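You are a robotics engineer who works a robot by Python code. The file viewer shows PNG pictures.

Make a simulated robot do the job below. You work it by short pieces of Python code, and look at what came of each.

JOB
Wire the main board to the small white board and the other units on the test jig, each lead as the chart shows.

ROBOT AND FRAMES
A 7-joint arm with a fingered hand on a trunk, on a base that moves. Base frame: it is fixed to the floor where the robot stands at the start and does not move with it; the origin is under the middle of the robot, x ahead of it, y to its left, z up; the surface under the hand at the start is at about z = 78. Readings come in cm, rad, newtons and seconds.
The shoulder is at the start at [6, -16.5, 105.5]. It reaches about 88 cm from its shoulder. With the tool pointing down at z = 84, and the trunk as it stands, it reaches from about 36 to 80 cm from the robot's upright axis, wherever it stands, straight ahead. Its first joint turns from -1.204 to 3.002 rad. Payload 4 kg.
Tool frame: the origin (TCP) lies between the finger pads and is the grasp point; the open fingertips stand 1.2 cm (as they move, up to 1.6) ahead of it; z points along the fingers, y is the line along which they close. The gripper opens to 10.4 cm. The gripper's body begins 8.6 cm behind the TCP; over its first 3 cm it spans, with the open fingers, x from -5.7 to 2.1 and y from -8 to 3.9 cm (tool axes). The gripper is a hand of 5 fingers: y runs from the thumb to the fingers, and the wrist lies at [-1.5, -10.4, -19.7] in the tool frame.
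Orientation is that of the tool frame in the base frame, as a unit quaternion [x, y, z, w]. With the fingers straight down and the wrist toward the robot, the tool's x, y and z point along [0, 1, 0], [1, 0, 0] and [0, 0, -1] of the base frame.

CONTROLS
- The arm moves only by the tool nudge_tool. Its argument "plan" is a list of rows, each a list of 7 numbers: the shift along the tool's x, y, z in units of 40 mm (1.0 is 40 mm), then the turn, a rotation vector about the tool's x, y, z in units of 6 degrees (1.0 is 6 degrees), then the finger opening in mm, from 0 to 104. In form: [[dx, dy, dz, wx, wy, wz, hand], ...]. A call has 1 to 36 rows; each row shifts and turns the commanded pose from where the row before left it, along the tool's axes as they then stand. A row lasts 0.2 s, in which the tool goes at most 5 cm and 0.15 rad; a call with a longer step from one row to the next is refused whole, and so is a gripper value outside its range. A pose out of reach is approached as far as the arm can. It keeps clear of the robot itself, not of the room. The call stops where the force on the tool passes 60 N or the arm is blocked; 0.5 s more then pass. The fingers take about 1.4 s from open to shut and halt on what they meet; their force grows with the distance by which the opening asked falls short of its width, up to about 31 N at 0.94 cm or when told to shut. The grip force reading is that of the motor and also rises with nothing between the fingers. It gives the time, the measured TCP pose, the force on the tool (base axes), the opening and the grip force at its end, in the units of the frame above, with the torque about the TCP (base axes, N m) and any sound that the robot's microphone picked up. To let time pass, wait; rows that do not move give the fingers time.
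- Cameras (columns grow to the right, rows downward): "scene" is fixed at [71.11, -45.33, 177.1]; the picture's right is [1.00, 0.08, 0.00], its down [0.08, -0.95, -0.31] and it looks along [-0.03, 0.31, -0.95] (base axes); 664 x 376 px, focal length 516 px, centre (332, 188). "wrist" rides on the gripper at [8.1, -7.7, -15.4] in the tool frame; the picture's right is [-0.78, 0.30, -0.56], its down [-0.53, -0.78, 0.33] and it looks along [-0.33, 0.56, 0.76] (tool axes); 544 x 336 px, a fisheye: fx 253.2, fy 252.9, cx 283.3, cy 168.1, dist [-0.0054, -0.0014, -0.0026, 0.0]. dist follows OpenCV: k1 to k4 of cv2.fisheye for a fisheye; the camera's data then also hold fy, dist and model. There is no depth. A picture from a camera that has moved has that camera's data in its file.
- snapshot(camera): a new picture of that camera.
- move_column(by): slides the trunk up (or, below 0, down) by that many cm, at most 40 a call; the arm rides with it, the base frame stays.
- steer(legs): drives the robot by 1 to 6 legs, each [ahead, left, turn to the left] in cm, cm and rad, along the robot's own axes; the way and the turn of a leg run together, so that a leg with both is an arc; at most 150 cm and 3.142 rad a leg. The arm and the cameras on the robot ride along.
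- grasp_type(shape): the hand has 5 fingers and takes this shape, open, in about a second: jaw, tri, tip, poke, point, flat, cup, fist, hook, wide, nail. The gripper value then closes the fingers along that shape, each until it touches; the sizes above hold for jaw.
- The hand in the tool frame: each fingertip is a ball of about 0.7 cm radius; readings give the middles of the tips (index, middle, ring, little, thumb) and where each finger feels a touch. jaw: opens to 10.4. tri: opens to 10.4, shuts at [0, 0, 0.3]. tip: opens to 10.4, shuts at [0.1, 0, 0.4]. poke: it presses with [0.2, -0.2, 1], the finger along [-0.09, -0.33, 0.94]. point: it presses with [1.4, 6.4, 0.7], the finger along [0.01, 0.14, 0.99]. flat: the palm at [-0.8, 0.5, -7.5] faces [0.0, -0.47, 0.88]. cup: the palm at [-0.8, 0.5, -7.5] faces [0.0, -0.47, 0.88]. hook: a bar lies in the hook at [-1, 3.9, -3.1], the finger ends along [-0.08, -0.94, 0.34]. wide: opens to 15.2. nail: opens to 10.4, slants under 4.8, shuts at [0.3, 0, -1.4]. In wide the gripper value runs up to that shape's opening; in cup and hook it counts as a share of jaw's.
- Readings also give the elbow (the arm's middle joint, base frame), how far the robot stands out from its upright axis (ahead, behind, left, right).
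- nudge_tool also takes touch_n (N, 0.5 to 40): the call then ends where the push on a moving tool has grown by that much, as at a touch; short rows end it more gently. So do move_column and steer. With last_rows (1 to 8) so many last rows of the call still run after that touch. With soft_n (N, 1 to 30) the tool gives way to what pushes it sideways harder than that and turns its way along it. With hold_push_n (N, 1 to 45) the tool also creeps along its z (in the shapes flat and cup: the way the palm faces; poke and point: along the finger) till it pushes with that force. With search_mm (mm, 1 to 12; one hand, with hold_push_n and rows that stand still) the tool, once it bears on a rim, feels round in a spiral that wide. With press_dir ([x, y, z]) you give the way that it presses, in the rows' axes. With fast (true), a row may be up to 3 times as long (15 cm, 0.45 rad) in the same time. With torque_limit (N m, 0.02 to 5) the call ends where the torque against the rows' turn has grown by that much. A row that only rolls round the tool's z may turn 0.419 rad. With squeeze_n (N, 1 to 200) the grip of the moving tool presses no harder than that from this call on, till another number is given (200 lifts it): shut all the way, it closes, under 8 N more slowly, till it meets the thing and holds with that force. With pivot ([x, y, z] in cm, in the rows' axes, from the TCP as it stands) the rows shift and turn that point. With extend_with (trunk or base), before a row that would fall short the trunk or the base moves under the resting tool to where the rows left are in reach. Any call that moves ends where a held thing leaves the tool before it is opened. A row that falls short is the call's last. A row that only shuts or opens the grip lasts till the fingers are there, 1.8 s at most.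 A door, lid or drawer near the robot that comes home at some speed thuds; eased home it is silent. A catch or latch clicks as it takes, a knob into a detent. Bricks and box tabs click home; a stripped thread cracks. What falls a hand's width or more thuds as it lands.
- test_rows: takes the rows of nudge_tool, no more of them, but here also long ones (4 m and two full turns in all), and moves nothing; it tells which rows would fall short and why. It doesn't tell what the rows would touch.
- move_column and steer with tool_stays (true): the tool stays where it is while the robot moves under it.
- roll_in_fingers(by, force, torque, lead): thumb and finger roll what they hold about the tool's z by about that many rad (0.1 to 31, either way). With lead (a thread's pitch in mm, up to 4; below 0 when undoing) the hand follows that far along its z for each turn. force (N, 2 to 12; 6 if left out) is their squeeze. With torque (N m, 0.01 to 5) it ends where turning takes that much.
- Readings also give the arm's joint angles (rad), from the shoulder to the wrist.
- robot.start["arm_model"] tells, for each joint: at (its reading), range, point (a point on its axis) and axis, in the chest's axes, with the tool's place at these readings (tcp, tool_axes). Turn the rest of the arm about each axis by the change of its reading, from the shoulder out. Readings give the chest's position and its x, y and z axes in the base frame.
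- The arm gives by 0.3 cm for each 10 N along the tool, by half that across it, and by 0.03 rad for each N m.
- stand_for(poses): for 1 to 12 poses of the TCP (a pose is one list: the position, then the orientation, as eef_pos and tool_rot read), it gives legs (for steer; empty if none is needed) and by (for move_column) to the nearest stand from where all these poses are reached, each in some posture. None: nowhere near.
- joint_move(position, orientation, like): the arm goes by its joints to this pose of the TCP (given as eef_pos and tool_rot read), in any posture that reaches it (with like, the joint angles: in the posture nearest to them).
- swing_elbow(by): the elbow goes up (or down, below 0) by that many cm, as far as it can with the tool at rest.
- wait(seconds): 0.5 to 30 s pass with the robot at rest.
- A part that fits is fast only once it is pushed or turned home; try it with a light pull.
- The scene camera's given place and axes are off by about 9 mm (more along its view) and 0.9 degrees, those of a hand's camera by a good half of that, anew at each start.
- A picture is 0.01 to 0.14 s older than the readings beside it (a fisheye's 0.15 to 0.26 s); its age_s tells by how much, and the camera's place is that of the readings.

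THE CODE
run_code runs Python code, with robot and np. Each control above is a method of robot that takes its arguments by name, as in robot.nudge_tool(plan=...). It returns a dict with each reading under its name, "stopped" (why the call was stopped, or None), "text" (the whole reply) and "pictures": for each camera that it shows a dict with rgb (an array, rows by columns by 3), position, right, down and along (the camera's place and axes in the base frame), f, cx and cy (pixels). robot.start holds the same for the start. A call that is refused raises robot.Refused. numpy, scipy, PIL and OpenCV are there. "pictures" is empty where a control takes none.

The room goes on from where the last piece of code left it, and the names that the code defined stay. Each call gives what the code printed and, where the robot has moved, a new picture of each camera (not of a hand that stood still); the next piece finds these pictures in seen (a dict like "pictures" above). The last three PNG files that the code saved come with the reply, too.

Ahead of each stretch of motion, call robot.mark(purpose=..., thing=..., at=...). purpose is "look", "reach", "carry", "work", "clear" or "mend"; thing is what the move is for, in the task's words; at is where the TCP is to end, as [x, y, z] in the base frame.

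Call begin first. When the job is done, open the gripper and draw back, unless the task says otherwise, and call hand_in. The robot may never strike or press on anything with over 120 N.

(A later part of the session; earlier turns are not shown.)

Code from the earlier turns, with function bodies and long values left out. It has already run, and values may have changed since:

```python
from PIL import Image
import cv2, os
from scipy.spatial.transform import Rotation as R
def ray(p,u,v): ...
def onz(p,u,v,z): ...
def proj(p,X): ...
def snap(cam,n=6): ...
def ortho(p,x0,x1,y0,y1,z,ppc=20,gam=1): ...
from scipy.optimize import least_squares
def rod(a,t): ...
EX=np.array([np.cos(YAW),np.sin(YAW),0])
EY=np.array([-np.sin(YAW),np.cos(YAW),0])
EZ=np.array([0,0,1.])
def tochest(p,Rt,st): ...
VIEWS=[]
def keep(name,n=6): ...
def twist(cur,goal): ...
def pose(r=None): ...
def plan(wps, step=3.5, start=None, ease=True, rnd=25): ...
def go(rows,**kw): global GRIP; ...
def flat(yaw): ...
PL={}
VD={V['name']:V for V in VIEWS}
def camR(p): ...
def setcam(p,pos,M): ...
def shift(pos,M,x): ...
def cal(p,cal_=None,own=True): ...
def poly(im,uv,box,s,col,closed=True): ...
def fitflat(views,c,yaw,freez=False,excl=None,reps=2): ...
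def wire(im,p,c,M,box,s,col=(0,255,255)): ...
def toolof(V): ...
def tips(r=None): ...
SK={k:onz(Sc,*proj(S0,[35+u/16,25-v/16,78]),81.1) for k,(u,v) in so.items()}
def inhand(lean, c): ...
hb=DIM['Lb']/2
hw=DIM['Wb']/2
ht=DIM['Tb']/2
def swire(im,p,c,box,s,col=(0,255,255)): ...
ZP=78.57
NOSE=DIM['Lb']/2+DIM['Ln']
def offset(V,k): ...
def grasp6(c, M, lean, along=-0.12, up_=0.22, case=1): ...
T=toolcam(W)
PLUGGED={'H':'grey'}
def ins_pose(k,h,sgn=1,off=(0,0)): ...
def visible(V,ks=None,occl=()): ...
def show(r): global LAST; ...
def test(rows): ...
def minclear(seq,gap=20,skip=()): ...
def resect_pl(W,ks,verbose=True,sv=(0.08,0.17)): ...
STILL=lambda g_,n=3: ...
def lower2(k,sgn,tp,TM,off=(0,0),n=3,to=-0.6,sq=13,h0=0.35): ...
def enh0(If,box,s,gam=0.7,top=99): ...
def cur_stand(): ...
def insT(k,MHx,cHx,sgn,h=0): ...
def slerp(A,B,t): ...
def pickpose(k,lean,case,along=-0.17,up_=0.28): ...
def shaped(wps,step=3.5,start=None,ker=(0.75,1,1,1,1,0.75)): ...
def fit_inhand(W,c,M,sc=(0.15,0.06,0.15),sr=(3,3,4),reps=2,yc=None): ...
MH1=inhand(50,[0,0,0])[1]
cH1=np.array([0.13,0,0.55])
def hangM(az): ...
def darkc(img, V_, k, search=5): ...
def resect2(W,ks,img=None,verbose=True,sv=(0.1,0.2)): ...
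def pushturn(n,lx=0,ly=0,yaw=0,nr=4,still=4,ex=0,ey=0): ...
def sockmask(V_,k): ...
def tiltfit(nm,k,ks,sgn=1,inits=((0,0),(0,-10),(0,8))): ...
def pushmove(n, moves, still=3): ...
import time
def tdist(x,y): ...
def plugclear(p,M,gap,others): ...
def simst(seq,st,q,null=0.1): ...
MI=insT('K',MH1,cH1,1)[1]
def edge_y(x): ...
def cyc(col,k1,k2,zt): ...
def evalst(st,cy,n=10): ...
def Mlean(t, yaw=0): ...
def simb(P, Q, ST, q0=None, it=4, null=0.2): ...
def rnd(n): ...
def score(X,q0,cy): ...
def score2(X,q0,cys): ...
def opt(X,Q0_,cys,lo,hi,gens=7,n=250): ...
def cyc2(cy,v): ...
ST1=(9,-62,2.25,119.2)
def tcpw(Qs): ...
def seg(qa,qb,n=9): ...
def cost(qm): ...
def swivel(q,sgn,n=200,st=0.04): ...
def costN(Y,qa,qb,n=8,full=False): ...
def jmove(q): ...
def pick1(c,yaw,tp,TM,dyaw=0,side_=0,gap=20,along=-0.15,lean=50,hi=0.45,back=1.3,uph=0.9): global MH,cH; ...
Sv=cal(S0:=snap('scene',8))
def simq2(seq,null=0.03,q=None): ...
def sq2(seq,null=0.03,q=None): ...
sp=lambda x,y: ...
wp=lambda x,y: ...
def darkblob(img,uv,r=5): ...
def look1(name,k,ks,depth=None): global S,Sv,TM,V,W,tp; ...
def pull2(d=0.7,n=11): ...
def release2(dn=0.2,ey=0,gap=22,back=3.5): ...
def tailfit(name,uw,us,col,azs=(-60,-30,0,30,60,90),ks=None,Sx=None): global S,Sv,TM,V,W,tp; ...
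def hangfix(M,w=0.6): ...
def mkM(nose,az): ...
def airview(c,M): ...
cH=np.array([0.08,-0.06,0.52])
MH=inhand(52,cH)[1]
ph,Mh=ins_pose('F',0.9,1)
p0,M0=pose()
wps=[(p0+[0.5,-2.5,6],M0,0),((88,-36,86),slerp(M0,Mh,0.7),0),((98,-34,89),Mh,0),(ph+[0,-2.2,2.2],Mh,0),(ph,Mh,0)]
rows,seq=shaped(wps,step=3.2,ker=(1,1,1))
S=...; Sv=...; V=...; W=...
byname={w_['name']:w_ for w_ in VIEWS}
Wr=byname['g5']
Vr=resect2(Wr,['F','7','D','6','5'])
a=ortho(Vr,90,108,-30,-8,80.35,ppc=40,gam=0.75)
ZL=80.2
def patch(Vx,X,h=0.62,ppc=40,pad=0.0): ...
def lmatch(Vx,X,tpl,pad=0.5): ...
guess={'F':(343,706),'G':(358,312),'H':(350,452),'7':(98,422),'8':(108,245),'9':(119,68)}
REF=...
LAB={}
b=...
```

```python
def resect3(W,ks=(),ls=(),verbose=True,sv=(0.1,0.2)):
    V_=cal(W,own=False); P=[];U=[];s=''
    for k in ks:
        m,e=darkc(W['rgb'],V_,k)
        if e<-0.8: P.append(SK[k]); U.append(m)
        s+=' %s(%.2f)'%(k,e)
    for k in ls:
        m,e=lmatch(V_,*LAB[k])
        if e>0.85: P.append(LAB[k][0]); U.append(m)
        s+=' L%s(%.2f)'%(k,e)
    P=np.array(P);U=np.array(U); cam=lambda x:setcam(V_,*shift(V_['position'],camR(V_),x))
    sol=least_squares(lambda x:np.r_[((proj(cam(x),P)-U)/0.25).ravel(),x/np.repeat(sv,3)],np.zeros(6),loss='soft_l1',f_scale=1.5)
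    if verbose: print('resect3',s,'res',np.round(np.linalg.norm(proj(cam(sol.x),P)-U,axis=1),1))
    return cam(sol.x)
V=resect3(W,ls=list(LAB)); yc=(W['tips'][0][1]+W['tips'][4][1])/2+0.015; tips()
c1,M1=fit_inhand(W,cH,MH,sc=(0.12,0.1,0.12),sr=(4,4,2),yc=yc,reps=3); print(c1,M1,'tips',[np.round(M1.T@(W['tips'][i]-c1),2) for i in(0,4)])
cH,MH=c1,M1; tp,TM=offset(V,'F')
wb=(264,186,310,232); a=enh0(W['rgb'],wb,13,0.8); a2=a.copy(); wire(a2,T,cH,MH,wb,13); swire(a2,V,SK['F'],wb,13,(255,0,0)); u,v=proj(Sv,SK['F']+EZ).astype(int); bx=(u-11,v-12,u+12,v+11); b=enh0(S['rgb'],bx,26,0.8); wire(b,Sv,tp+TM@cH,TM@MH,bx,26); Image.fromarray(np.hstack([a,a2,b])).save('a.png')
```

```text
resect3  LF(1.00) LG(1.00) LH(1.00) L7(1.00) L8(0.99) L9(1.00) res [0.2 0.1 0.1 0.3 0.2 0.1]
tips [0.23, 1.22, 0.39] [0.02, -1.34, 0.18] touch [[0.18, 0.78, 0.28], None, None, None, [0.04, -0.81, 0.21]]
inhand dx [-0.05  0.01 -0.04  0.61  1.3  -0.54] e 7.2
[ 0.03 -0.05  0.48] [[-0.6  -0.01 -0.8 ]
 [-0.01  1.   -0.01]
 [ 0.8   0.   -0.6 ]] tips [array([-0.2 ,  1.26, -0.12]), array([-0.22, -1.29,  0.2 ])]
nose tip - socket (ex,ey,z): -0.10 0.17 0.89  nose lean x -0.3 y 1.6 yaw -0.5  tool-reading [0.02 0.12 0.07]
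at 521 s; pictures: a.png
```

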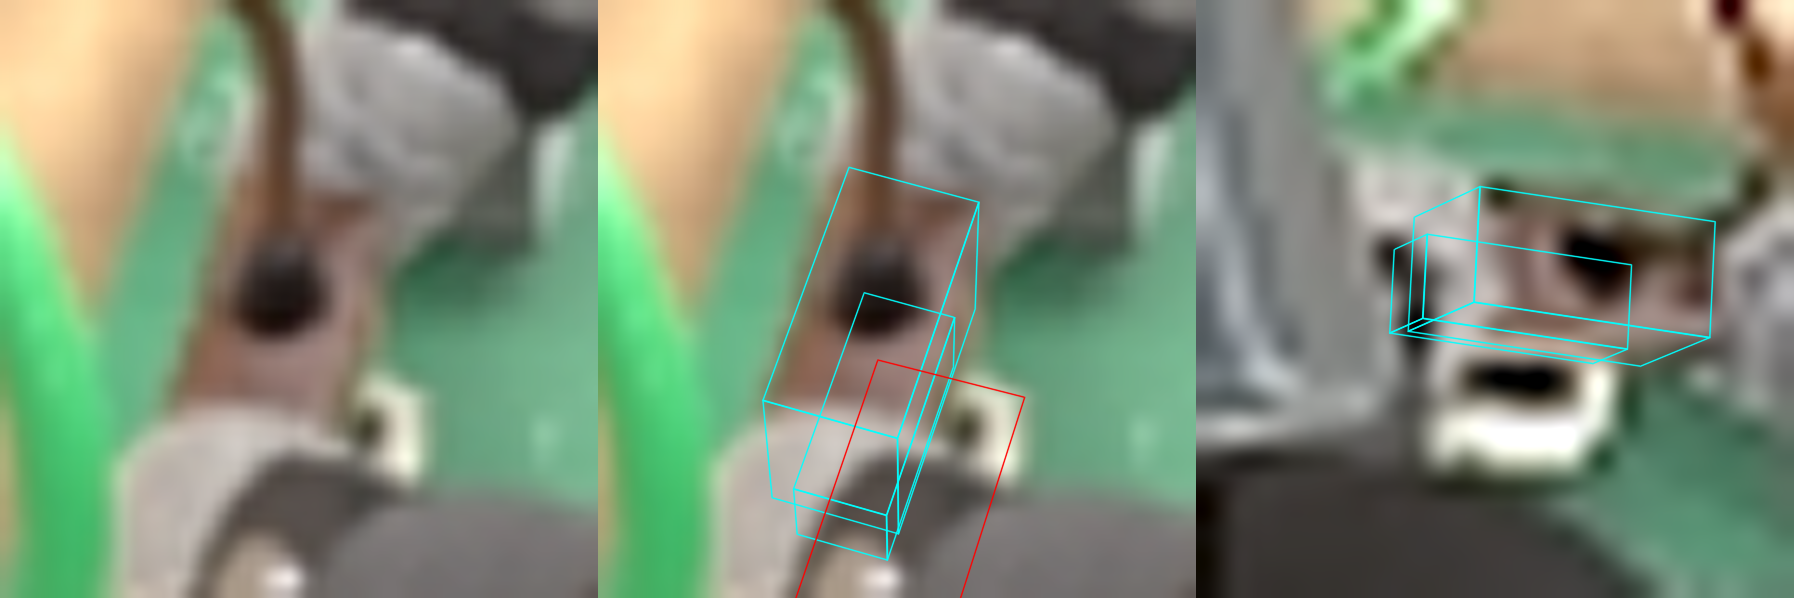

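```python
def look1(name,k,ks,ls=(),depth=None):
    global W,S,Sv,V,tp,TM
    W=keep(name,10); VD[name]=W; S=snap('scene',8); Sv=cal(S); V=resect3(W,ks,ls,verbose=False); tp,TM=offset(V,k); tips()
    wb2=(262,188,308,234); a=enh0(W['rgb'],wb2,12,0.85); a2=a.copy(); u,v=proj(Sv,SK[k]+EZ).astype(int); bx2=(u-11,v-12,u+12,v+11); b=enh0(S['rgb'],bx2,24,0.85)
    for d,col in(((0.0,(0,255,0)),(0.7,(255,0,0))) if depth is None else ((depth,(0,255,255)),)):
        Q=np.array([SK[k]+EZ*(NOSE-d+hb)+EX*i*hw+EY*j*ht for i,j in((-1,-1),(1,-1),(1,1),(-1,1))]); poly(a2,proj(V,Q),np.array(wb2),12,col); poly(b,proj(Sv,Q),np.array(bx2),24,col)
    swire(a2,V,SK[k],wb2,12,(0,0,255)); Image.fromarray(np.hstack([a,a2,b])).save('a.png')
robot.mark(purpose="work",thing="brown lead's plug into socket F",at=[float(v) for v in ins_pose('F',-0.8,1)[0]])
zr=lower2('F',1,tp,TM,off=(0.02,0.05)); look1('bF2','F',[],list(LAB))
```

```text
t 523.3 p [101.5, -25.88, 82.66] F [0.1, -0.4, 1.4] grip 13.0 q [1.94, 1.51, 1.58, 1.42, -0.67, -1.01, -0.73]  STOP stopped in row 11: the force on the tool changed by as much 
depth -0.14 []
nose tip - socket (ex,ey,z): 0.09 0.10 -0.21  nose lean x -0.3 y -0.1 yaw -0.1  tool-reading [ 0.03 -0.01 -0.  ]
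tips [0.23, 1.22, 0.39] [0.16, -1.24, 0.23] touch [[0.2, 0.78, 0.35], None, None, None, [0.17, -0.88, 0.18]]
at 523 s; pictures: scene, wrist, a.png
```

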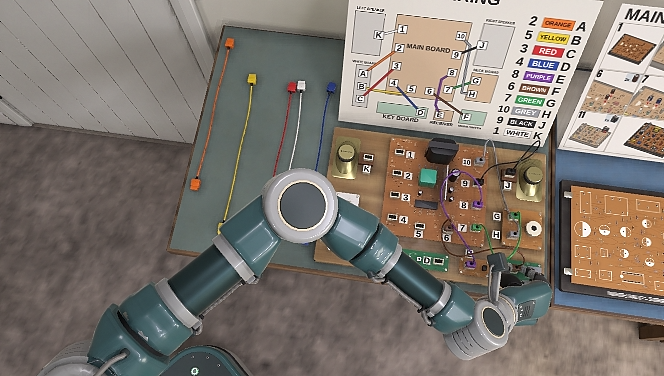

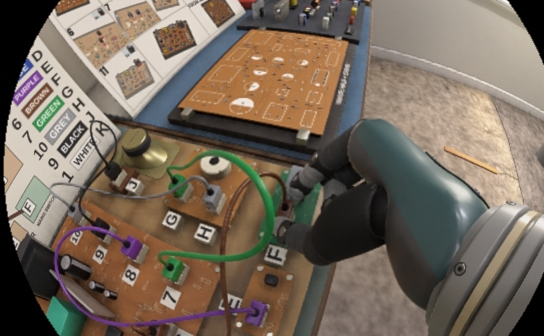

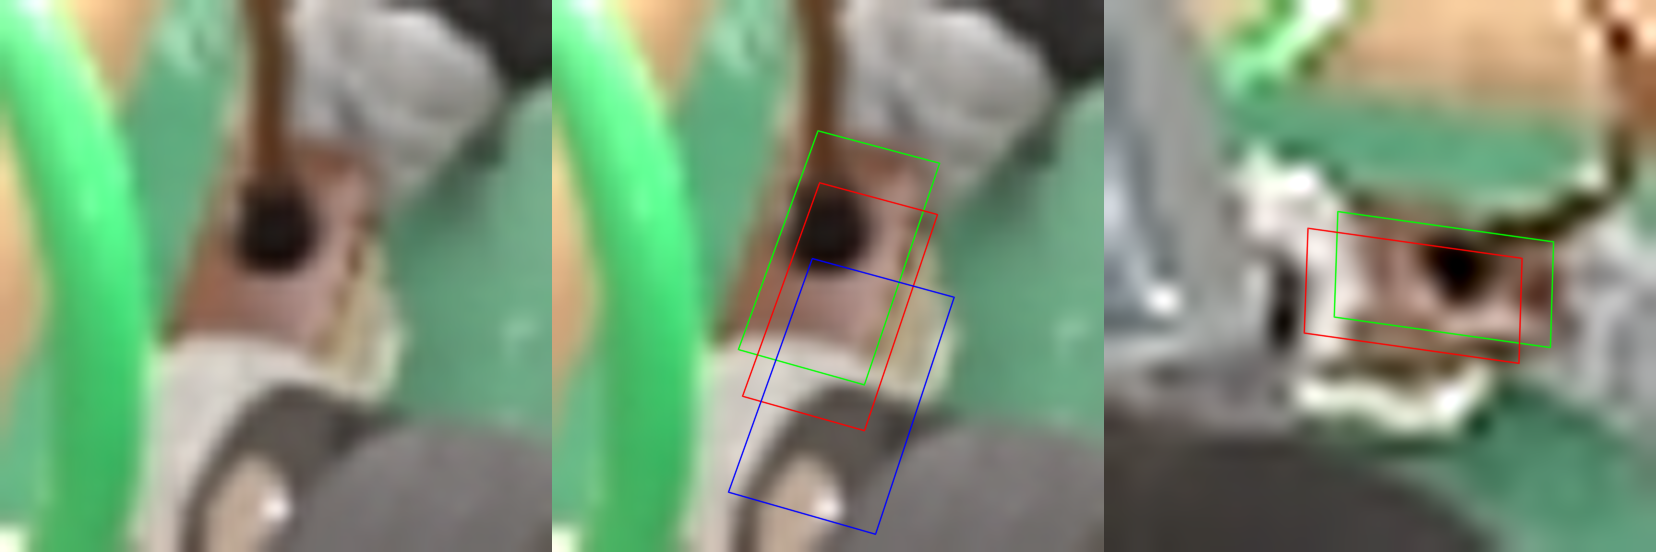

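```python
pushmove(6,[(-0.025*i,-0.035*i,0) for i in range(1,5)],3); look1('bF3','F',[],list(LAB))
```

```text
t 525.2 p [101.4, -26.2, 82.47] F [2.0, -0.3, 3.8] grip 13.4 q [1.95, 1.51, 1.59, 1.43, -0.67, -1.0, -0.74]  
push 6: depth -0.33 moved ex -0.08 ey -0.33 dz -0.19
nose tip - socket (ex,ey,z): 0.04 -0.06 -0.39  nose lean x 0.0 y -0.3 yaw -0.2  tool-reading [0.06 0.15 0.01]
tips [0.23, 1.22, 0.39] [0.21, -1.29, 0.25] touch [[0.22, 0.76, 0.28], None, None, None, [0.22, -0.88, 0.21]]
at 525 s; pictures: scene, wrist, a.png
```

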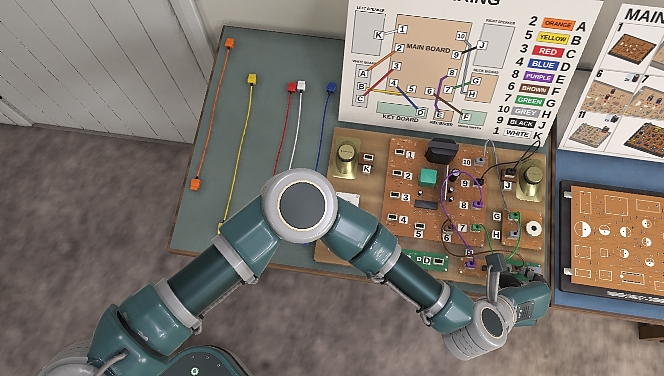

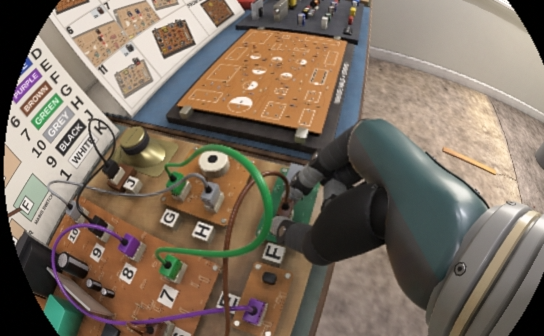

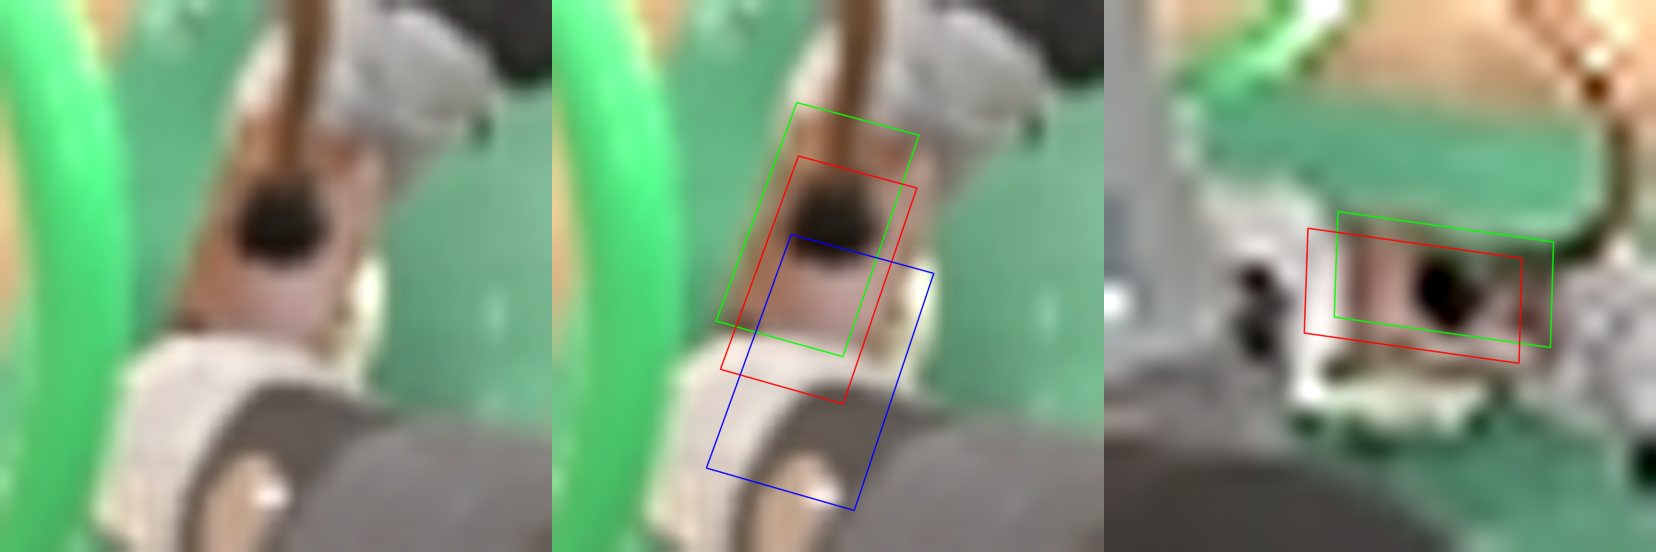

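```python
pushmove(11,[(0.0,0.015*i,0) for i in range(1,4)],4); look1('bF4','F',[],list(LAB))
```

```text
t 527.0 p [101.46, -25.95, 82.12] F [1.5, -1.4, 6.5] grip 13.0 q [1.96, 1.52, 1.59, 1.42, -0.66, -0.99, -0.76] ['heard: snap'] 
push 11: depth -0.68 moved ex 0.05 ey 0.25 dz -0.35
nose tip - socket (ex,ey,z): 0.05 -0.05 -0.67  nose lean x 0.1 y -0.3 yaw -0.2  tool-reading [ 0.01 -0.09  0.08]
tips [0.17, 1.17, 0.27] [0.19, -1.28, 0.17] touch [[0.21, 0.88, 0.41], None, None, None, [0.26, -0.87, 0.22]]
at 527 s; pictures: scene, wrist, a.png
```

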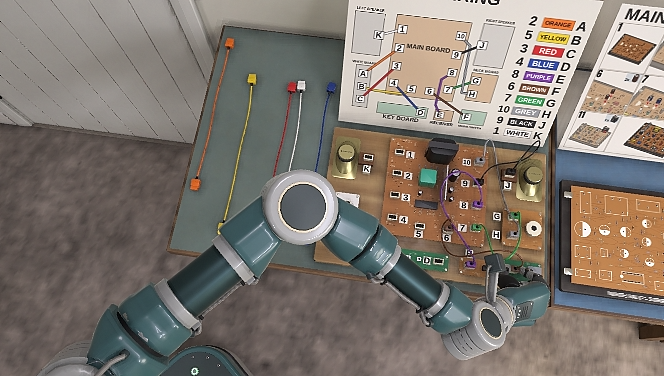

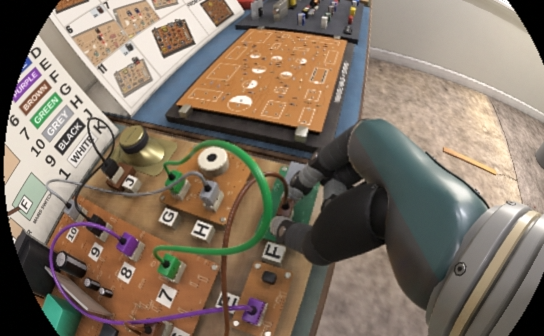

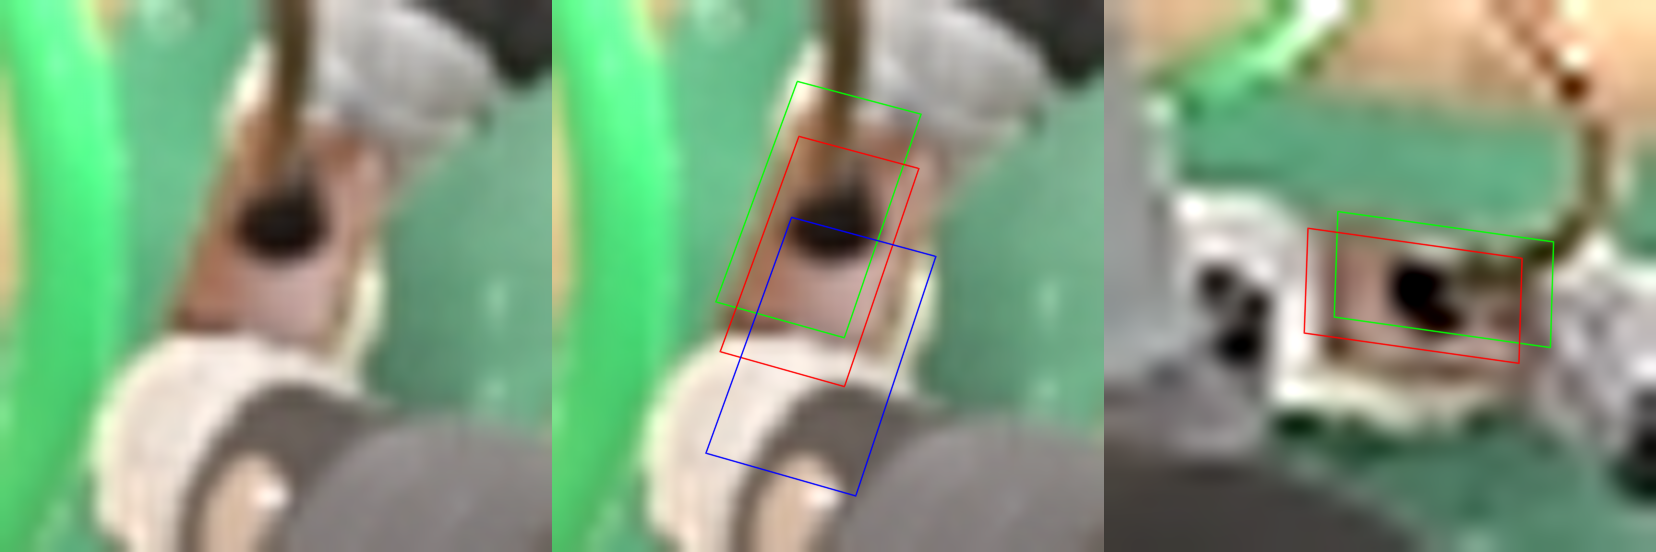

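```python
pushmove(11,[(0,0,0)],3); look1('bF5','F',[],list(LAB),0.7); Image.open('a.png').save('b.png')
r=pull2(0.8,14); PLUGGED['F']='brown'; look1('bF6','F',[],list(LAB),0.7)
```

```text
t 528.0 p [101.31, -26.04, 81.74] F [1.0, 0.5, 9.6] grip 13.1 q [1.96, 1.52, 1.6, 1.42, -0.66, -0.99, -0.77]  
push 11: depth -1.06 moved ex -0.14 ey -0.10 dz -0.38
nose tip - socket (ex,ey,z): 0.01 0.01 -0.99  nose lean x 0.2 y -0.2 yaw -0.2  tool-reading [0.12 0.06 0.14]
tips [0.17, 1.17, 0.27] [0.19, -1.28, 0.17] touch [[0.14, 0.76, 0.3], None, None, None, [0.21, -0.77, 0.21]]
t 529.8 p [101.32, -25.97, 82.06] F [1.3, 0.2, -2.4] grip 12.6 q [1.95, 1.51, 1.59, 1.44, -0.66, -0.99, -0.75]  
rose 0.32 ['mean force: [2.23, 0.05, -2.19]']
nose tip - socket (ex,ey,z): -0.01 0.04 -0.77  nose lean x -0.0 y -0.3 yaw -0.3  tool-reading [0.1  0.03 0.04]
tips [0.17, 1.17, 0.27] [-0.02, -1.25, 0.22] touch [[0.15, 0.82, 0.29], None, None, None, [0.09, -0.76, 0.23]]
at 530 s; pictures: scene, wrist, b.png, a.png
```

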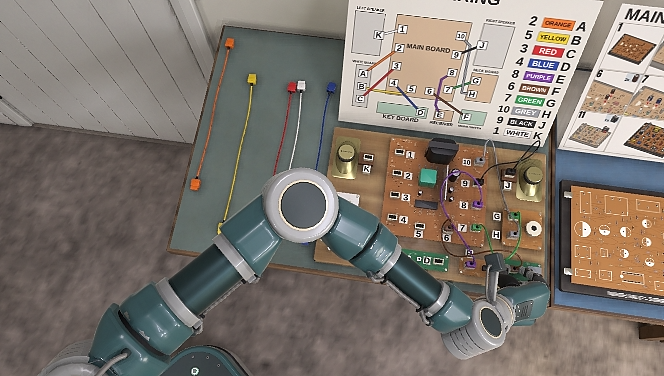

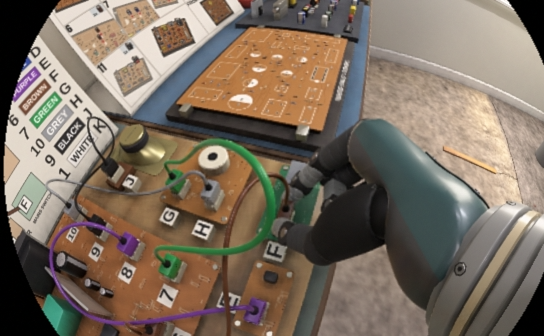

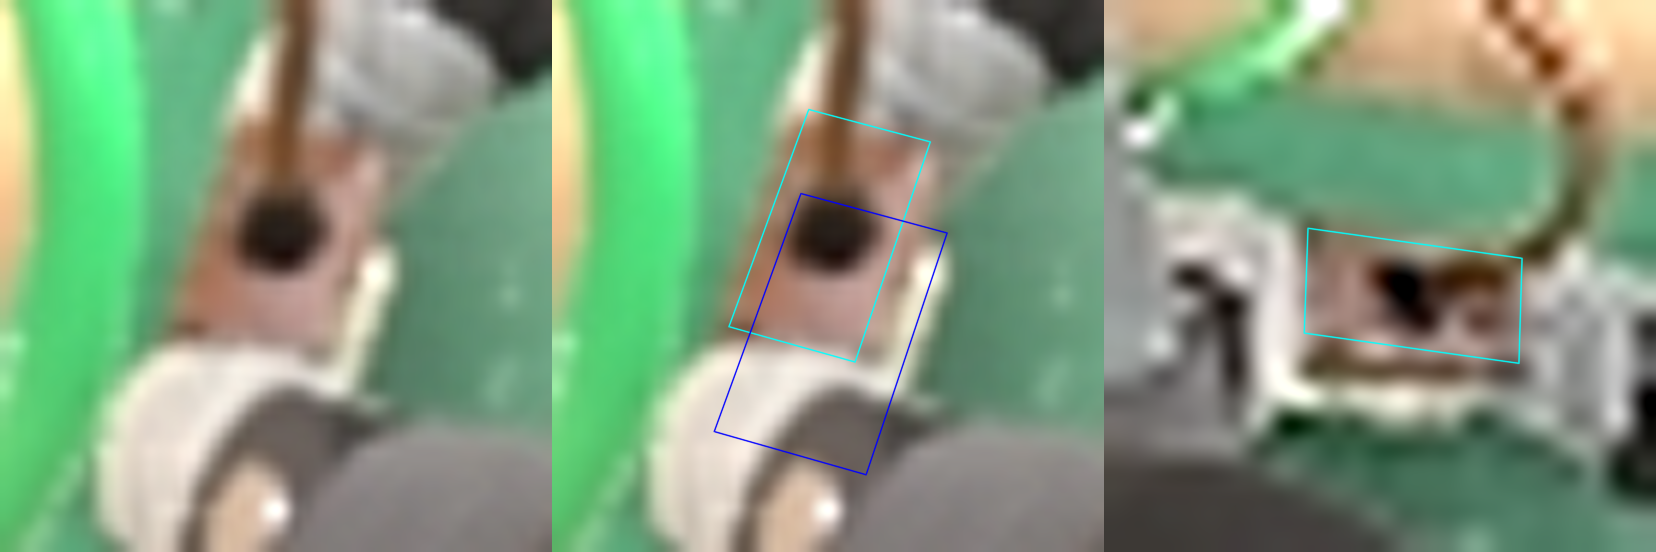

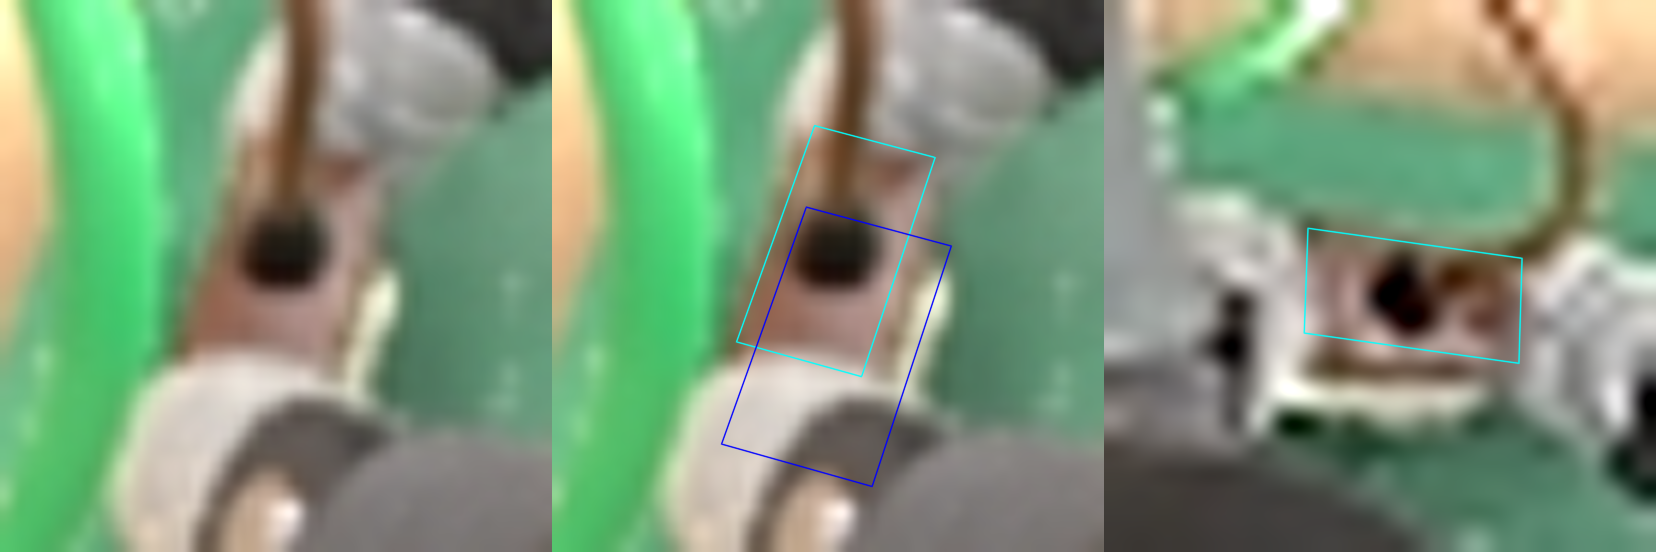

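```python
byname={w_['name']:w_ for w_ in VIEWS}
def rect(Vx,k,ppc=70,lines=True):
    d=(SK[k]-Vx['position'])*[1,1,0]; d/=np.linalg.norm(d); sx=np.cross(d,EZ)
    xs=np.arange(-1.7,1.7,1/ppc); zs=np.arange(3.0,-1.4,-1/ppc); uv=proj(Vx,SK[k]+xs[None,:,None]*sx+zs[:,None,None]*EZ).astype(np.float32)
    o=cv2.remap(Vx['rgb'].astype(np.float32),uv[...,0],uv[...,1],cv2.INTER_CUBIC); o=(255*np.clip(o/np.percentile(o,99.5),0,1)**0.7).astype(np.uint8)
    if lines:
        Q=np.array([SK[k]+EZ*(NOSE-0.7+hb)+EX*i*hw+EY*j*ht for i,j in((-1,-1),(1,-1),(1,1),(-1,1))]); Q2=np.array([SK[k]+EX*i*0.92+EY*j*0.51 for i,j in((-1,-1),(1,-1),(1,1),(-1,1))])
        for Qq,col in((Q,(0,255,255)),(Q2,(255,0,0))):
            c0=Vx['position']; t=((SK[k]-c0)@d)/((Qq-c0)@d); Pp=c0+(Qq-c0)*t[:,None]-SK[k]; cv2.polylines(o,[np.c_[(Pp@sx+1.7)*ppc,(3.0-Pp[:,2])*ppc].astype(np.int32)],True,col,1)
    cv2.putText(o,k,(5,25),0,0.9,(255,255,0),2); return o
V1=resect3(byname['bt1'],['D','5','4','F'])
Vc=resect3(VD['bF6'],[],list(LAB),verbose=False)
Image.fromarray(np.vstack([np.hstack([rect(V1,k) for k in ['6','7','E','H','G','8']]),np.hstack([rect(Vc,k) for k in ['7','8','9','G','H','J']])])).save('a.png'); print(V1['position'])
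```

```text
resect3  D(-0.88) 5(-0.86) 4(-0.89) F(-0.83) res [0.  0.1 0.1 0.2]
[ 77.21 -40.59  90.42]
at 530 s; pictures: a.png
```

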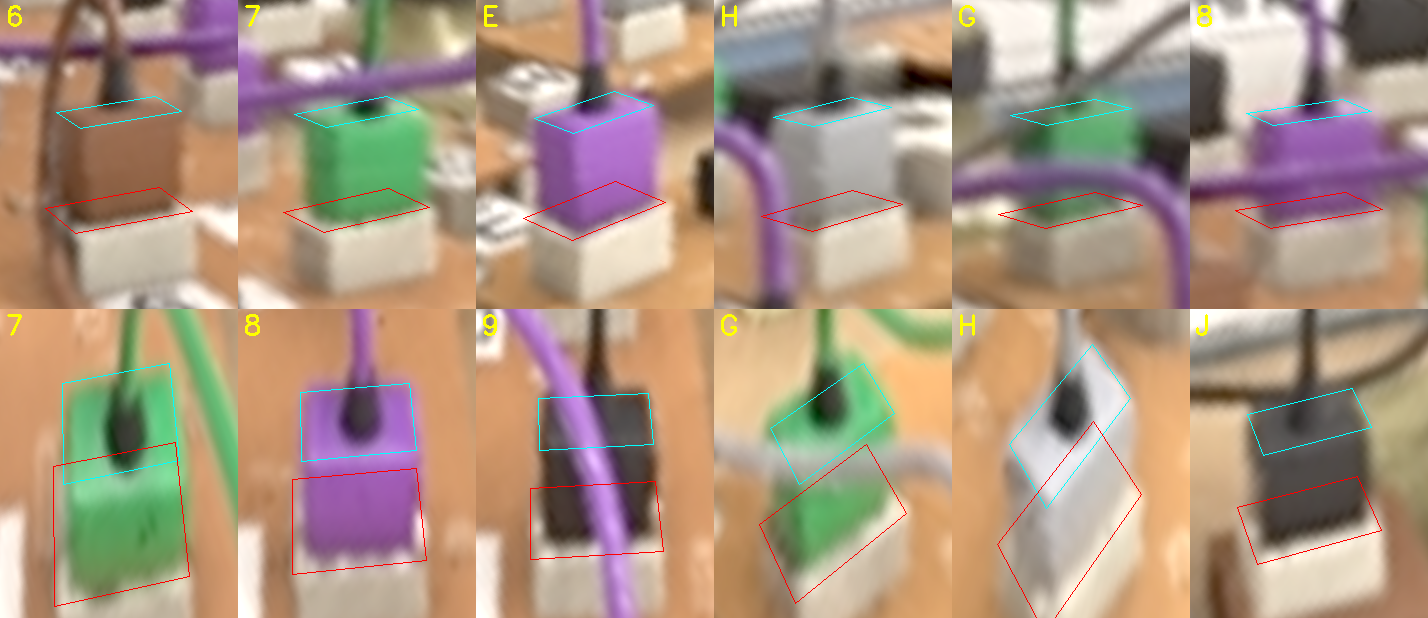

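```python
def frontview(Vx,k,ppc=110):
    xs=np.arange(-1.4,1.4,1/ppc); zs=np.arange(2.3,-1.2,-1/ppc); uv=proj(Vx,SK[k]-EY*ht+xs[None,:,None]*EX+zs[:,None,None]*EZ).astype(np.float32)
    o=cv2.remap(Vx['rgb'].astype(np.float32),uv[...,0],uv[...,1],cv2.INTER_CUBIC); o=(255*np.clip(o/np.percentile(o,99.5),0,1)**0.7).astype(np.uint8)
    for z in (0,2*hb): 
        for x0,x1 in((0,40),(o.shape[1]-40,o.shape[1])): cv2.line(o,(x0,int((2.3-z)*ppc)),(x1,int((2.3-z)*ppc)),(255,0,0),1)
    cv2.putText(o,k,(5,25),0,0.9,(255,255,0),2); return o
Image.fromarray(np.hstack([frontview(V1,k) for k in ['6','7','E','H','8']])).save('a.png'); print(hb,NOSE,hw,ht)
```

```text
0.695 1.4049999999999998 0.8 0.4
at 530 s; pictures: a.png
```

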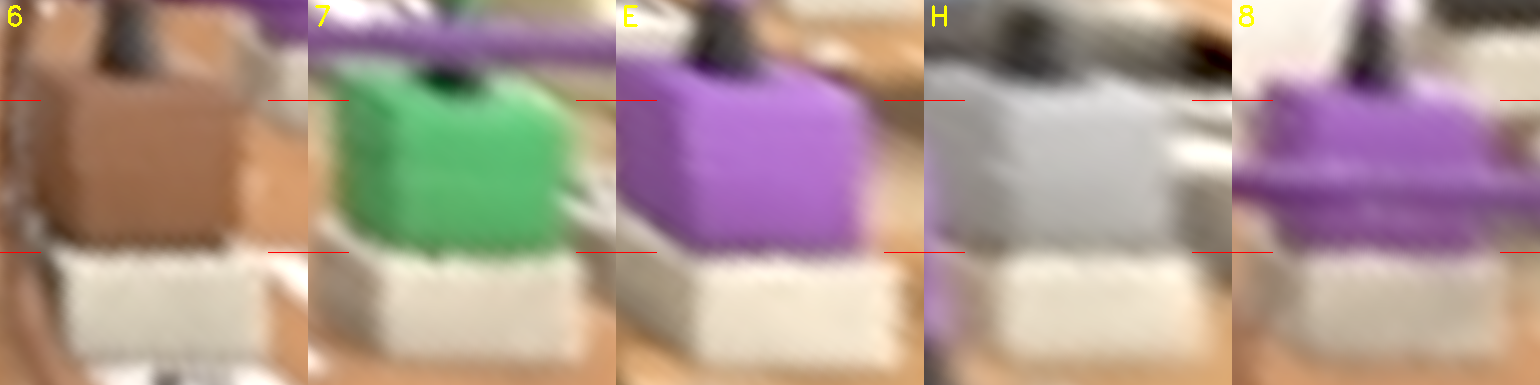

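```python
def sqst(seq,st,q,null=0.03):
    o=simst(seq,st,q,null); m=[x[2] for x in o]; i=int(np.argmin(m)); print('n',len(seq),'min %.2f at %d'%(m[i],i),np.round(o[i][0],2),'end %.2f'%m[-1],np.round(o[-1][0],2),'err %.2f'%max(x[1] for x in o),'min|q6| %.2f'%min(abs(x[0][5]) for x in o)); return o[-1][0]
cs=cur_stand(); rows0,st0,w0=release2(0.08,0,20)
w=w0+[((99,-34,89),MI,20),((95,-35,90),MI,20)]
rows,seq=plan(w,start=st0,step=3.2); o=sq2(seq); print(minclear(seq,20)); q=o[-1][0]
a,b=tochest(seq[-1][0],seq[-1][1],cs); Rz=rod(EZ,ST1[2]); pw=Rz@a+[ST1[0],ST1[1],ST1[3]]; Mw=Rz@b; print(pw)
kk='white_n'; ph,Mh=grasp6(PL[kk]['c'],flat(PL[kk]['yaw']-np.radians(9)),50,-3.2,4.5,1); pp,Mp=grasp6(PL[kk]['c'],flat(PL[kk]['yaw']-np.radians(9)),50,-0.15,0.25,1)
for midp,t_,yw in (((63,-24,95),0.5,0),((62,-22,94),0.45,20),((62,-22,94),0.5,-20)):
    _,s1=plan([(midp,Mlean(t_,yw),20),(ph,Mh,20),(pp,Mp,20)],start=(pw,Mw,20),step=3.5); q1=sqst(s1,ST1,q)
wl=[(pp+[0,0.3,2],Mp,0),(pp+[0.5,8,17],Mlean(0.12),0),((59,-8,110.5),Mlean(0.25),0),((59.3,-29.5,110.3),Mlean(0.3),0),((59.3,-29.5,108),Mlean(0.3),0),((59.5,-22,105.5),Mlean(0.38),0),((60.5,-14,101),Mlean(0.5),0),((65,-9.5,94),Mlean(0.75),0),((72,-8,87),MI,0),(insT('K',MH1,cH1,1,-0.8)[0],MI,0)]
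_,s2=plan(wl,start=(pp,Mp,0),step=3.5); q2=sqst(s2,ST1,q1); pK=s2[-1][0]
for az in (235,250,267):
    p3,M3=grasp6(np.array([59.3,-23,ZP]),flat(np.radians(az)),50,-0.15,0.25,1)
    _,s3=plan([(pK-MI[:,2]*5,MI,20),((66,-14,91),slerp(MI,M3,0.5),20),(p3+[1,3,4],M3,20),(p3,M3,20),(p3+[1,3,5],M3,0),((68,-13,92),slerp(MI,M3,0.5),0),((78,-7,87),MI,0),(insT('1',MH1,cH1,1,-0.8)[0],MI,0)],start=(pK,MI,20),step=3.5); q3=sqst(s3,ST1,q2)
```

```text
n 7 min 0.56 at 6 [ 1.87  1.47  1.45  1.83 -0.63 -1.45 -0.76] end 0.56 [ 1.87  1.47  1.45  1.83 -0.63 -1.45 -0.76] err 0.00 min|q6| 1.02 elbow z 109
(0.24, 'PF', 'idxtip', 0)
[ 74.78 -40.2   99.73]
n 18 min 0.53 at 17 [ 0.88  0.64  2.03  1.06 -2.18 -1.29  0.6 ] end 0.53 [ 0.88  0.64  2.03  1.06 -2.18 -1.29  0.6 ] err 0.00 min|q6| 0.62
n 20 min 0.55 at 19 [ 0.87  0.63  2.02  1.06 -2.15 -1.3   0.6 ] end 0.55 [ 0.87  0.63  2.02  1.06 -2.15 -1.3   0.6 ] err 0.00 min|q6| 0.57
n 18 min 0.50 at 17 [ 0.92  0.65  2.07  1.06 -2.23 -1.26  0.62] end 0.50 [ 0.92  0.65  2.07  1.06 -2.23 -1.26  0.62] err 0.00 min|q6| 0.61
n 33 min 0.10 at 32 [ 1.24  1.16  2.46  1.17 -0.45 -0.6  -0.75] end 0.10 [ 1.24  1.16  2.46  1.17 -0.45 -0.6  -0.75] err 0.00 min|q6| 0.60
n 37 min 0.00 at 35 [ 0.99  1.32  2.57  0.85 -0.73 -0.47 -0.54] end 0.00 [ 0.63  1.18  2.57  0.76 -0.6  -0.54 -0.23] err 11.13 min|q6| 0.47
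n 36 min 0.00 at 34 [ 1.36  1.46  2.57  0.85 -0.81 -0.36 -0.83] end 0.00 [ 1.92  1.64  2.57  0.75 -0.89 -0.2  -1.15] err 10.99 min|q6| 0.20
n 36 min 0.00 at 34 [ 1.57  1.52  2.57  0.84 -0.83 -0.31 -0.96] end 0.00 [ 1.92  1.64  2.56  0.75 -0.89 -0.2  -1.15] err 6.35 min|q6| 0.20
at 530 s; pictures: none, as the robot has not moved
```

```python
def samp(w,step=4.5):
    P=[np.array(w[0][0],float)[None]]; Q=[w[0][1][None]]; marks=[0]
    for a,b in zip(w[:-1],w[1:]):
        rv_=R.from_matrix(b[1]@a[1].T).as_rotvec(); n=max(1,int(np.ceil(max(np.linalg.norm(np.array(b[0])-a[0])/step,np.linalg.norm(rv_)/0.2)))); s=np.arange(1,n+1)[:,None]/n
        P.append(np.array(a[0])*(1-s)+np.array(b[0])*s); Q.append(R.from_rotvec(rv_*s).as_matrix()@a[1]); marks.append(marks[-1]+n)
    return np.vstack(P),np.vstack(Q),marks
back=-MI[:,2]; seat=lambda k:insT(k,MH1,cH1,1,-0.8)[0]
def wcyc(col,k1,k2,zt):
    pp,Mp=pickpose(col+'_n',50,1); p1=seat(k1); p2=seat(k2); xt=p1[0]; yt=edge_y(xt)-2; pt,Mt=grasp6(np.array([xt,yt,zt]),hangM(5),50,-0.2,0,1)
    return [(pp+[0,3,4],Mp),(pp,Mp),(pp+[1,9,17],Mlean(0.12)),((pp[0]+3,pp[1]+15,110.5),Mlean(0.25,5)),((max(pp[0]+6,58),-36,110.5),Mlean(0.3,-5)),((xt,yt-6,100),Mlean(0.55,-5)),((xt+3,yt-3,92),Mlean(0.8)),(p1+[2,-3,4],MI),(p1,MI),(p1+back*4,MI),
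       ((xt,yt-5,86),MI),(pt+back*4,Mt),(pt,Mt),((xt,yt-4,84),MI),(p2+[0,-3,5],MI),(p2,MI),(p2+back*4,MI),((64,-24,93),Mlean(0.65))]
p3,M3=grasp6(np.array([59.3,-23,ZP]),flat(np.radians(250)),50,-0.15,0.25,1)
wwhite=[((63,-24,95),Mlean(0.5)),(ph,Mh),(pp,Mp)]+[(a,b) for a,b,g in wl]+[(pK+back*5,MI),((66,-14,91),slerp(MI,M3,0.5)),(p3+[1,3,4],M3),(p3,M3),(p3+[1,3,5],M3),((68,-13,92),slerp(MI,M3,0.5)),((78,-7,87),MI),(seat('1'),MI),(seat('1')+back*5,MI),((64,-18,93),Mlean(0.65))]
wall=wwhite+wcyc('orange','A','2',64)+wcyc('yellow','B','5',61)+wcyc('red','3','C',67)
Pa,Qa,mk=samp(wall); print(len(Pa))
def runall(ST,Pa,Qa,q,a,b,null=0.03,n0=5):
    B=len(ST); Rz=R.from_rotvec(np.c_[np.zeros((B,2)),ST[:,2]]).as_matrix(); pw=Rz@a+ST[:,[0,1,3]]; Mw=Rz@b
    s=np.arange(n0)/n0; P0=pw[:,None]*(1-s)[None,:,None]+Pa[0]*s[None,:,None]; rv_=R.from_matrix(Qa[0]@Mw.transpose(0,2,1)).as_rotvec()
    Q0=np.stack([R.from_rotvec(rv_*t).as_matrix()@Mw for t in s],1)
    return simb(np.concatenate([P0,np.tile(Pa,(B,1,1))],1),np.concatenate([Q0,np.tile(Qa,(B,1,1,1))],1),ST,np.tile(q,(B,1)),it=4,null=null*3)
t0=time.time(); ST=np.array([(x,y,h,z) for x in (4,9,14,19) for y in (-54,-60,-66) for h in (1.5,1.75,2.0,2.25) for z in (108,114,120,126) if tdist(x,y)>29],float)
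ms,qs,zs=runall(ST,Pa,Qa,q,a,b); sc=ms.min(1); print(time.time()-t0)
for i in np.argsort(-sc)[:10]: print(ST[i],round(sc[i],2),ms[i].argmin()-5,np.round(qs[i,ms[i].argmin()],1),round(zs[i].min()),'min|q6| %.2f'%np.abs(qs[i,:,5]).min())
print(mk)
```

```text
270
5.927804231643677
[  9.   -54.     2.25 114.  ] 0.39 162 [ 1.9  0.8  0.9  2.1 -1.8 -1.  -0.8] 98 min|q6| 0.41
[  4.   -54.     2.25 108.  ] 0.38 84 [ 1.7  0.5  1.   1.2 -2.1 -1.6  0.1] 91 min|q6| 0.68
[ 14.   -60.     2.25 114.  ] 0.32 84 [ 1.6  0.3  1.1  1.1 -2.2 -1.7  0.4] 98 min|q6| 0.32
[  4. -54.   2. 114.] 0.31 75 [ 1.  -0.1  1.5  1.5 -2.  -1.4  0.4] 95 min|q6| 0.41
[  9.   -54.     2.25 108.  ] 0.31 180 [ 2.3  1.6  1.1  1.9 -0.6 -1.7 -1. ] 92 min|q6| 0.77
[  4. -54.   2. 108.] 0.31 75 [ 1.  -0.1  1.4  1.6 -2.  -1.4  0.3] 91 min|q6| 0.65
[  4. -60.   2. 114.] 0.28 84 [ 1.6  0.3  1.1  0.9 -2.1 -1.7  0.5] 95 min|q6| 0.33
[  4.   -60.     2.25 108.  ] 0.28 84 [ 1.8  0.6  1.   0.8 -2.1 -1.7  0.3] 92 min|q6| 0.52
[  9.   -60.     2.25 108.  ] 0.26 84 [ 1.7  0.5  1.   0.9 -2.2 -1.7  0.4] 92 min|q6| 0.65
[ 14.   -54.     2.25 114.  ] 0.25 162 [ 1.9  0.6  0.9  2.3 -1.9 -0.9 -0.8] 98 min|q6| 0.30
[0, 5, 7, 8, 12, 16, 21, 22, 24, 27, 30, 33, 35, 37, 41, 45, 47, 49, 53, 57, 59, 61, 66, 73, 75, 80, 84, 94, 98, 101, 105, 107, 108, 113, 118, 119, 124, 130, 132, 133, 138, 144, 146, 151, 155, 162, 166, 169, 173, 175, 176, 180, 185, 186, 192, 197, 199, 200, 205, 211, 213, 218, 222, 229, 234, 237, 242, 244, 245, 250, 254, 255, 259, 263, 265, 266, 269]
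at 530 s; pictures: none, as the robot has not moved
```

```python
ST1=(9,-54,2.25,114)
w=w0+[((99,-34,89),MI,20),((96,-40,91),MI,20)]
rows,seq=plan(w,start=st0,step=3.2); a,b=tochest(seq[-1][0],seq[-1][1],cs); print(rod(EZ,ST1[2])@a+[ST1[0],ST1[1],ST1[3]])
if test(rows0+rows):
    robot.mark(purpose="clear",thing="brown lead's plug in socket F",at=[96,-40,91]); r=go(rows0+rows)
    robot.mark(purpose="reach",thing="white lead's near plug",at=[float(v) for v in pp])
    r=robot.steer(legs=[twist(cur_stand()[:3],ST1[:3])]); show(r)
    r=robot.move_column(by=ST1[3]-cur_stand()[3]); show(r); print(cur_stand())
```

```text
[ 75.01 -37.29  95.53]
t 532.6 p [95.77, -40.12, 91.07] F [-0.2, -0.4, 0.1] grip 0.0 q [1.83, 1.61, 1.43, 1.79, -0.62, -1.57, -0.76]  
t 534.9 p [75.46, -37.64, 91.25] F [-0.4, -0.4, -0.3] grip 0.0 q [1.82, 1.61, 1.43, 1.79, -0.62, -1.57, -0.75]  
t 536.0 p [75.41, -37.49, 95.52] F [-0.3, 1.1, 0.7] grip 0.1 q [1.82, 1.61, 1.43, 1.79, -0.62, -1.57, -0.75]  
(9.43, -54.21, 2.247, 113.9)
at 536 s; pictures: scene, wrist
```

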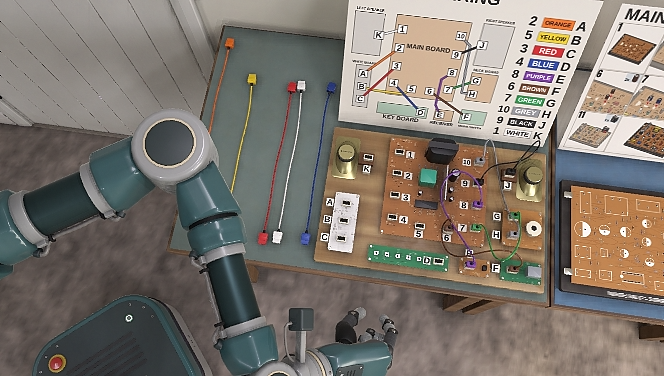

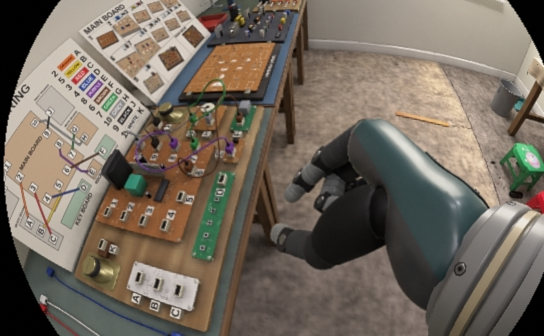

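```python
S=snap('scene',10); Sv=cal(S)
for k_ in ['red_n','white_n','blue_n','yellow_n','red_f','white_f']:
    c,yaw,e=fitflat([Sv],PL[k_]['c'],PL[k_]['yaw'],reps=2); print(k_,np.round(c-PL[k_]['c'],2),round(np.degrees(yaw-PL[k_]['yaw']),1),round(e,1))
kk='white_n'; ph,Mh=grasp6(PL[kk]['c'],flat(PL[kk]['yaw']-np.radians(9)),50,-3.2,4.5,1)
rows,seq=plan([((63,-24,94),Mlean(0.5),20),(ph,Mh,20)],step=3.5); o=sq2(seq); print(minclear(seq,20))
if test(rows):
    r=go(rows+STILL(20,2)); W=keep('w1',8); ks=['yellow_n','red_n','white_n','blue_n']; V=resect_pl(W,ks); tp,TM=toolof(V); print('tool-reading',tp-pose()[0])
    for dy in (-6,-9,-12):
        for al in (-0.15,-0.28):
            for sd in (0,0.1,0.2):
                p,M=grasp6(PL[kk]['c']+flat(PL[kk]['yaw'])[:,1]*sd,flat(PL[kk]['yaw']+np.radians(dy)),50,al,0.25,1); print(dy,al,sd,plugclear(p,M,20,['red_n']),plugclear(p,M,20,['white_n'])[0])
```

```text
red_n [0. 0. 0.] 0.0 9.4
white_n [-0.02  0.    0.  ] -0.3 17.8
blue_n [0. 0. 0.] 0.2 9.6
yellow_n [-0.09  0.04  0.  ] -10.0 16.6
red_f [ 0. -0.  0.] -0.3 19.7
white_f [0. 0. 0.] 0.0 20.1
n 16 min 0.43 at 6 [ 1.72  0.9   1.51  2.08 -1.14 -1.   -0.82] end 0.67 [ 1.08  0.57  1.89  1.48 -2.19 -1.16  0.3 ] err 0.00 min|q6| 0.77 elbow z 100
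(4.6, 'table', 'thb', 15)
t 540.4 p [58.31, -19.2, 83.28] F [0.4, 1.1, 0.0] grip 0.0 q [1.09, 0.58, 1.9, 1.49, -2.19, -1.14, 0.3]  
resect  yellow_n(1.6,-0.8|11) red_n(1.3,-0.6|12) white_n(1.4,-0.1|11) blue_n(1.0,-0.2|12) 
  x [-0.06  0.   -0.08 -0.06 -0.1   0.07] res [0.3 0.2 0.3 0.1]
tool-reading [-0.07  0.08 -0.07]
-6 -0.15 0 [(-0.25, 'red_n', 'body', 'thbtip'), (-0.05, 'red_n', 'boot', 'thbtip')] (0.26, 'white_n', 'body', 'thbtip')
-6 -0.15 0.1 [(-0.2, 'red_n', 'body', 'thbtip'), (0.04, 'red_n', 'boot', 'thbtip')] (0.16, 'white_n', 'body', 'thbtip')
-6 -0.15 0.2 [(-0.14, 'red_n', 'body', 'thbtip'), (0.13, 'red_n', 'boot', 'thbtip')] (0.06, 'white_n', 'body', 'thbtip')
-6 -0.28 0 [(-0.14, 'red_n', 'body', 'nail'), (0.01, 'red_n', 'boot', 'thbtip')] (0.25, 'white_n', 'body', 'thbtip')
-6 -0.28 0.1 [(-0.09, 'red_n', 'body', 'thbtip'), (0.09, 'red_n', 'boot', 'thbtip')] (0.15, 'white_n', 'body', 'thbtip')
-6 -0.28 0.2 [(-0.03, 'red_n', 'body', 'thbtip'), (0.18, 'red_n', 'boot', 'thbtip')] (0.05, 'white_n', 'body', 'thbtip')
-9 -0.15 0 [(-0.17, 'red_n', 'body', 'nail'), (0.03, 'red_n', 'boot', 'thbtip')] (0.24, 'white_n', 'body', 'thbtip')
-9 -0.15 0.1 [(-0.12, 'red_n', 'body', 'thbtip'), (0.11, 'red_n', 'boot', 'thbtip')] (0.14, 'white_n', 'body', 'thbtip')
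-9 -0.15 0.2 [(-0.06, 'red_n', 'body', 'thbtip'), (0.2, 'red_n', 'boot', 'thbtip')] (0.04, 'white_n', 'body', 'thbtip')
-9 -0.28 0 [(-0.15, 'red_n', 'body', 'nail'), (0.09, 'red_n', 'boot', 'thbtip')] (0.22, 'white_n', 'body', 'thbtip')
-9 -0.28 0.1 [(-0.05, 'red_n', 'body', 'nail'), (0.18, 'red_n', 'boot', 'thbtip')] (0.12, 'white_n', 'body', 'thbtip')
-9 -0.28 0.2 [(0.05, 'red_n', 'body', 'nail'), (0.26, 'red_n', 'boot', 'thbtip')] (0.02, 'white_n', 'body', 'thbtip')
-12 -0.15 0 [(-0.19, 'red_n', 'body', 'nail'), (0.11, 'red_n', 'boot', 'thbtip')] (0.22, 'white_n', 'body', 'thbtip')
-12 -0.15 0.1 [(-0.09, 'red_n', 'body', 'nail'), (0.19, 'red_n', 'boot', 'thbtip')] (0.12, 'white_n', 'body', 'thbtip')
-12 -0.15 0.2 [(0.01, 'red_n', 'body', 'nail'), (0.28, 'red_n', 'boot', 'thbtip')] (0.02, 'white_n', 'body', 'thbtip')
-12 -0.28 0 [(-0.15, 'red_n', 'body', 'nail'), (0.19, 'red_n', 'boot', 'thbtip')] (0.19, 'white_n', 'body', 'thbtip')
-12 -0.28 0.1 [(-0.05, 'red_n', 'body', 'nail'), (0.27, 'red_n', 'boot', 'thbtip')] (0.09, 'white_n', 'body', 'thbtip')
-12 -0.28 0.2 [(0.05, 'red_n', 'body', 'nail'), (0.35, 'red_n', 'cable', 'thb')] (-0.01, 'white_n', 'body', 'thbtip')
at 540 s; pictures: scene, wrist
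```

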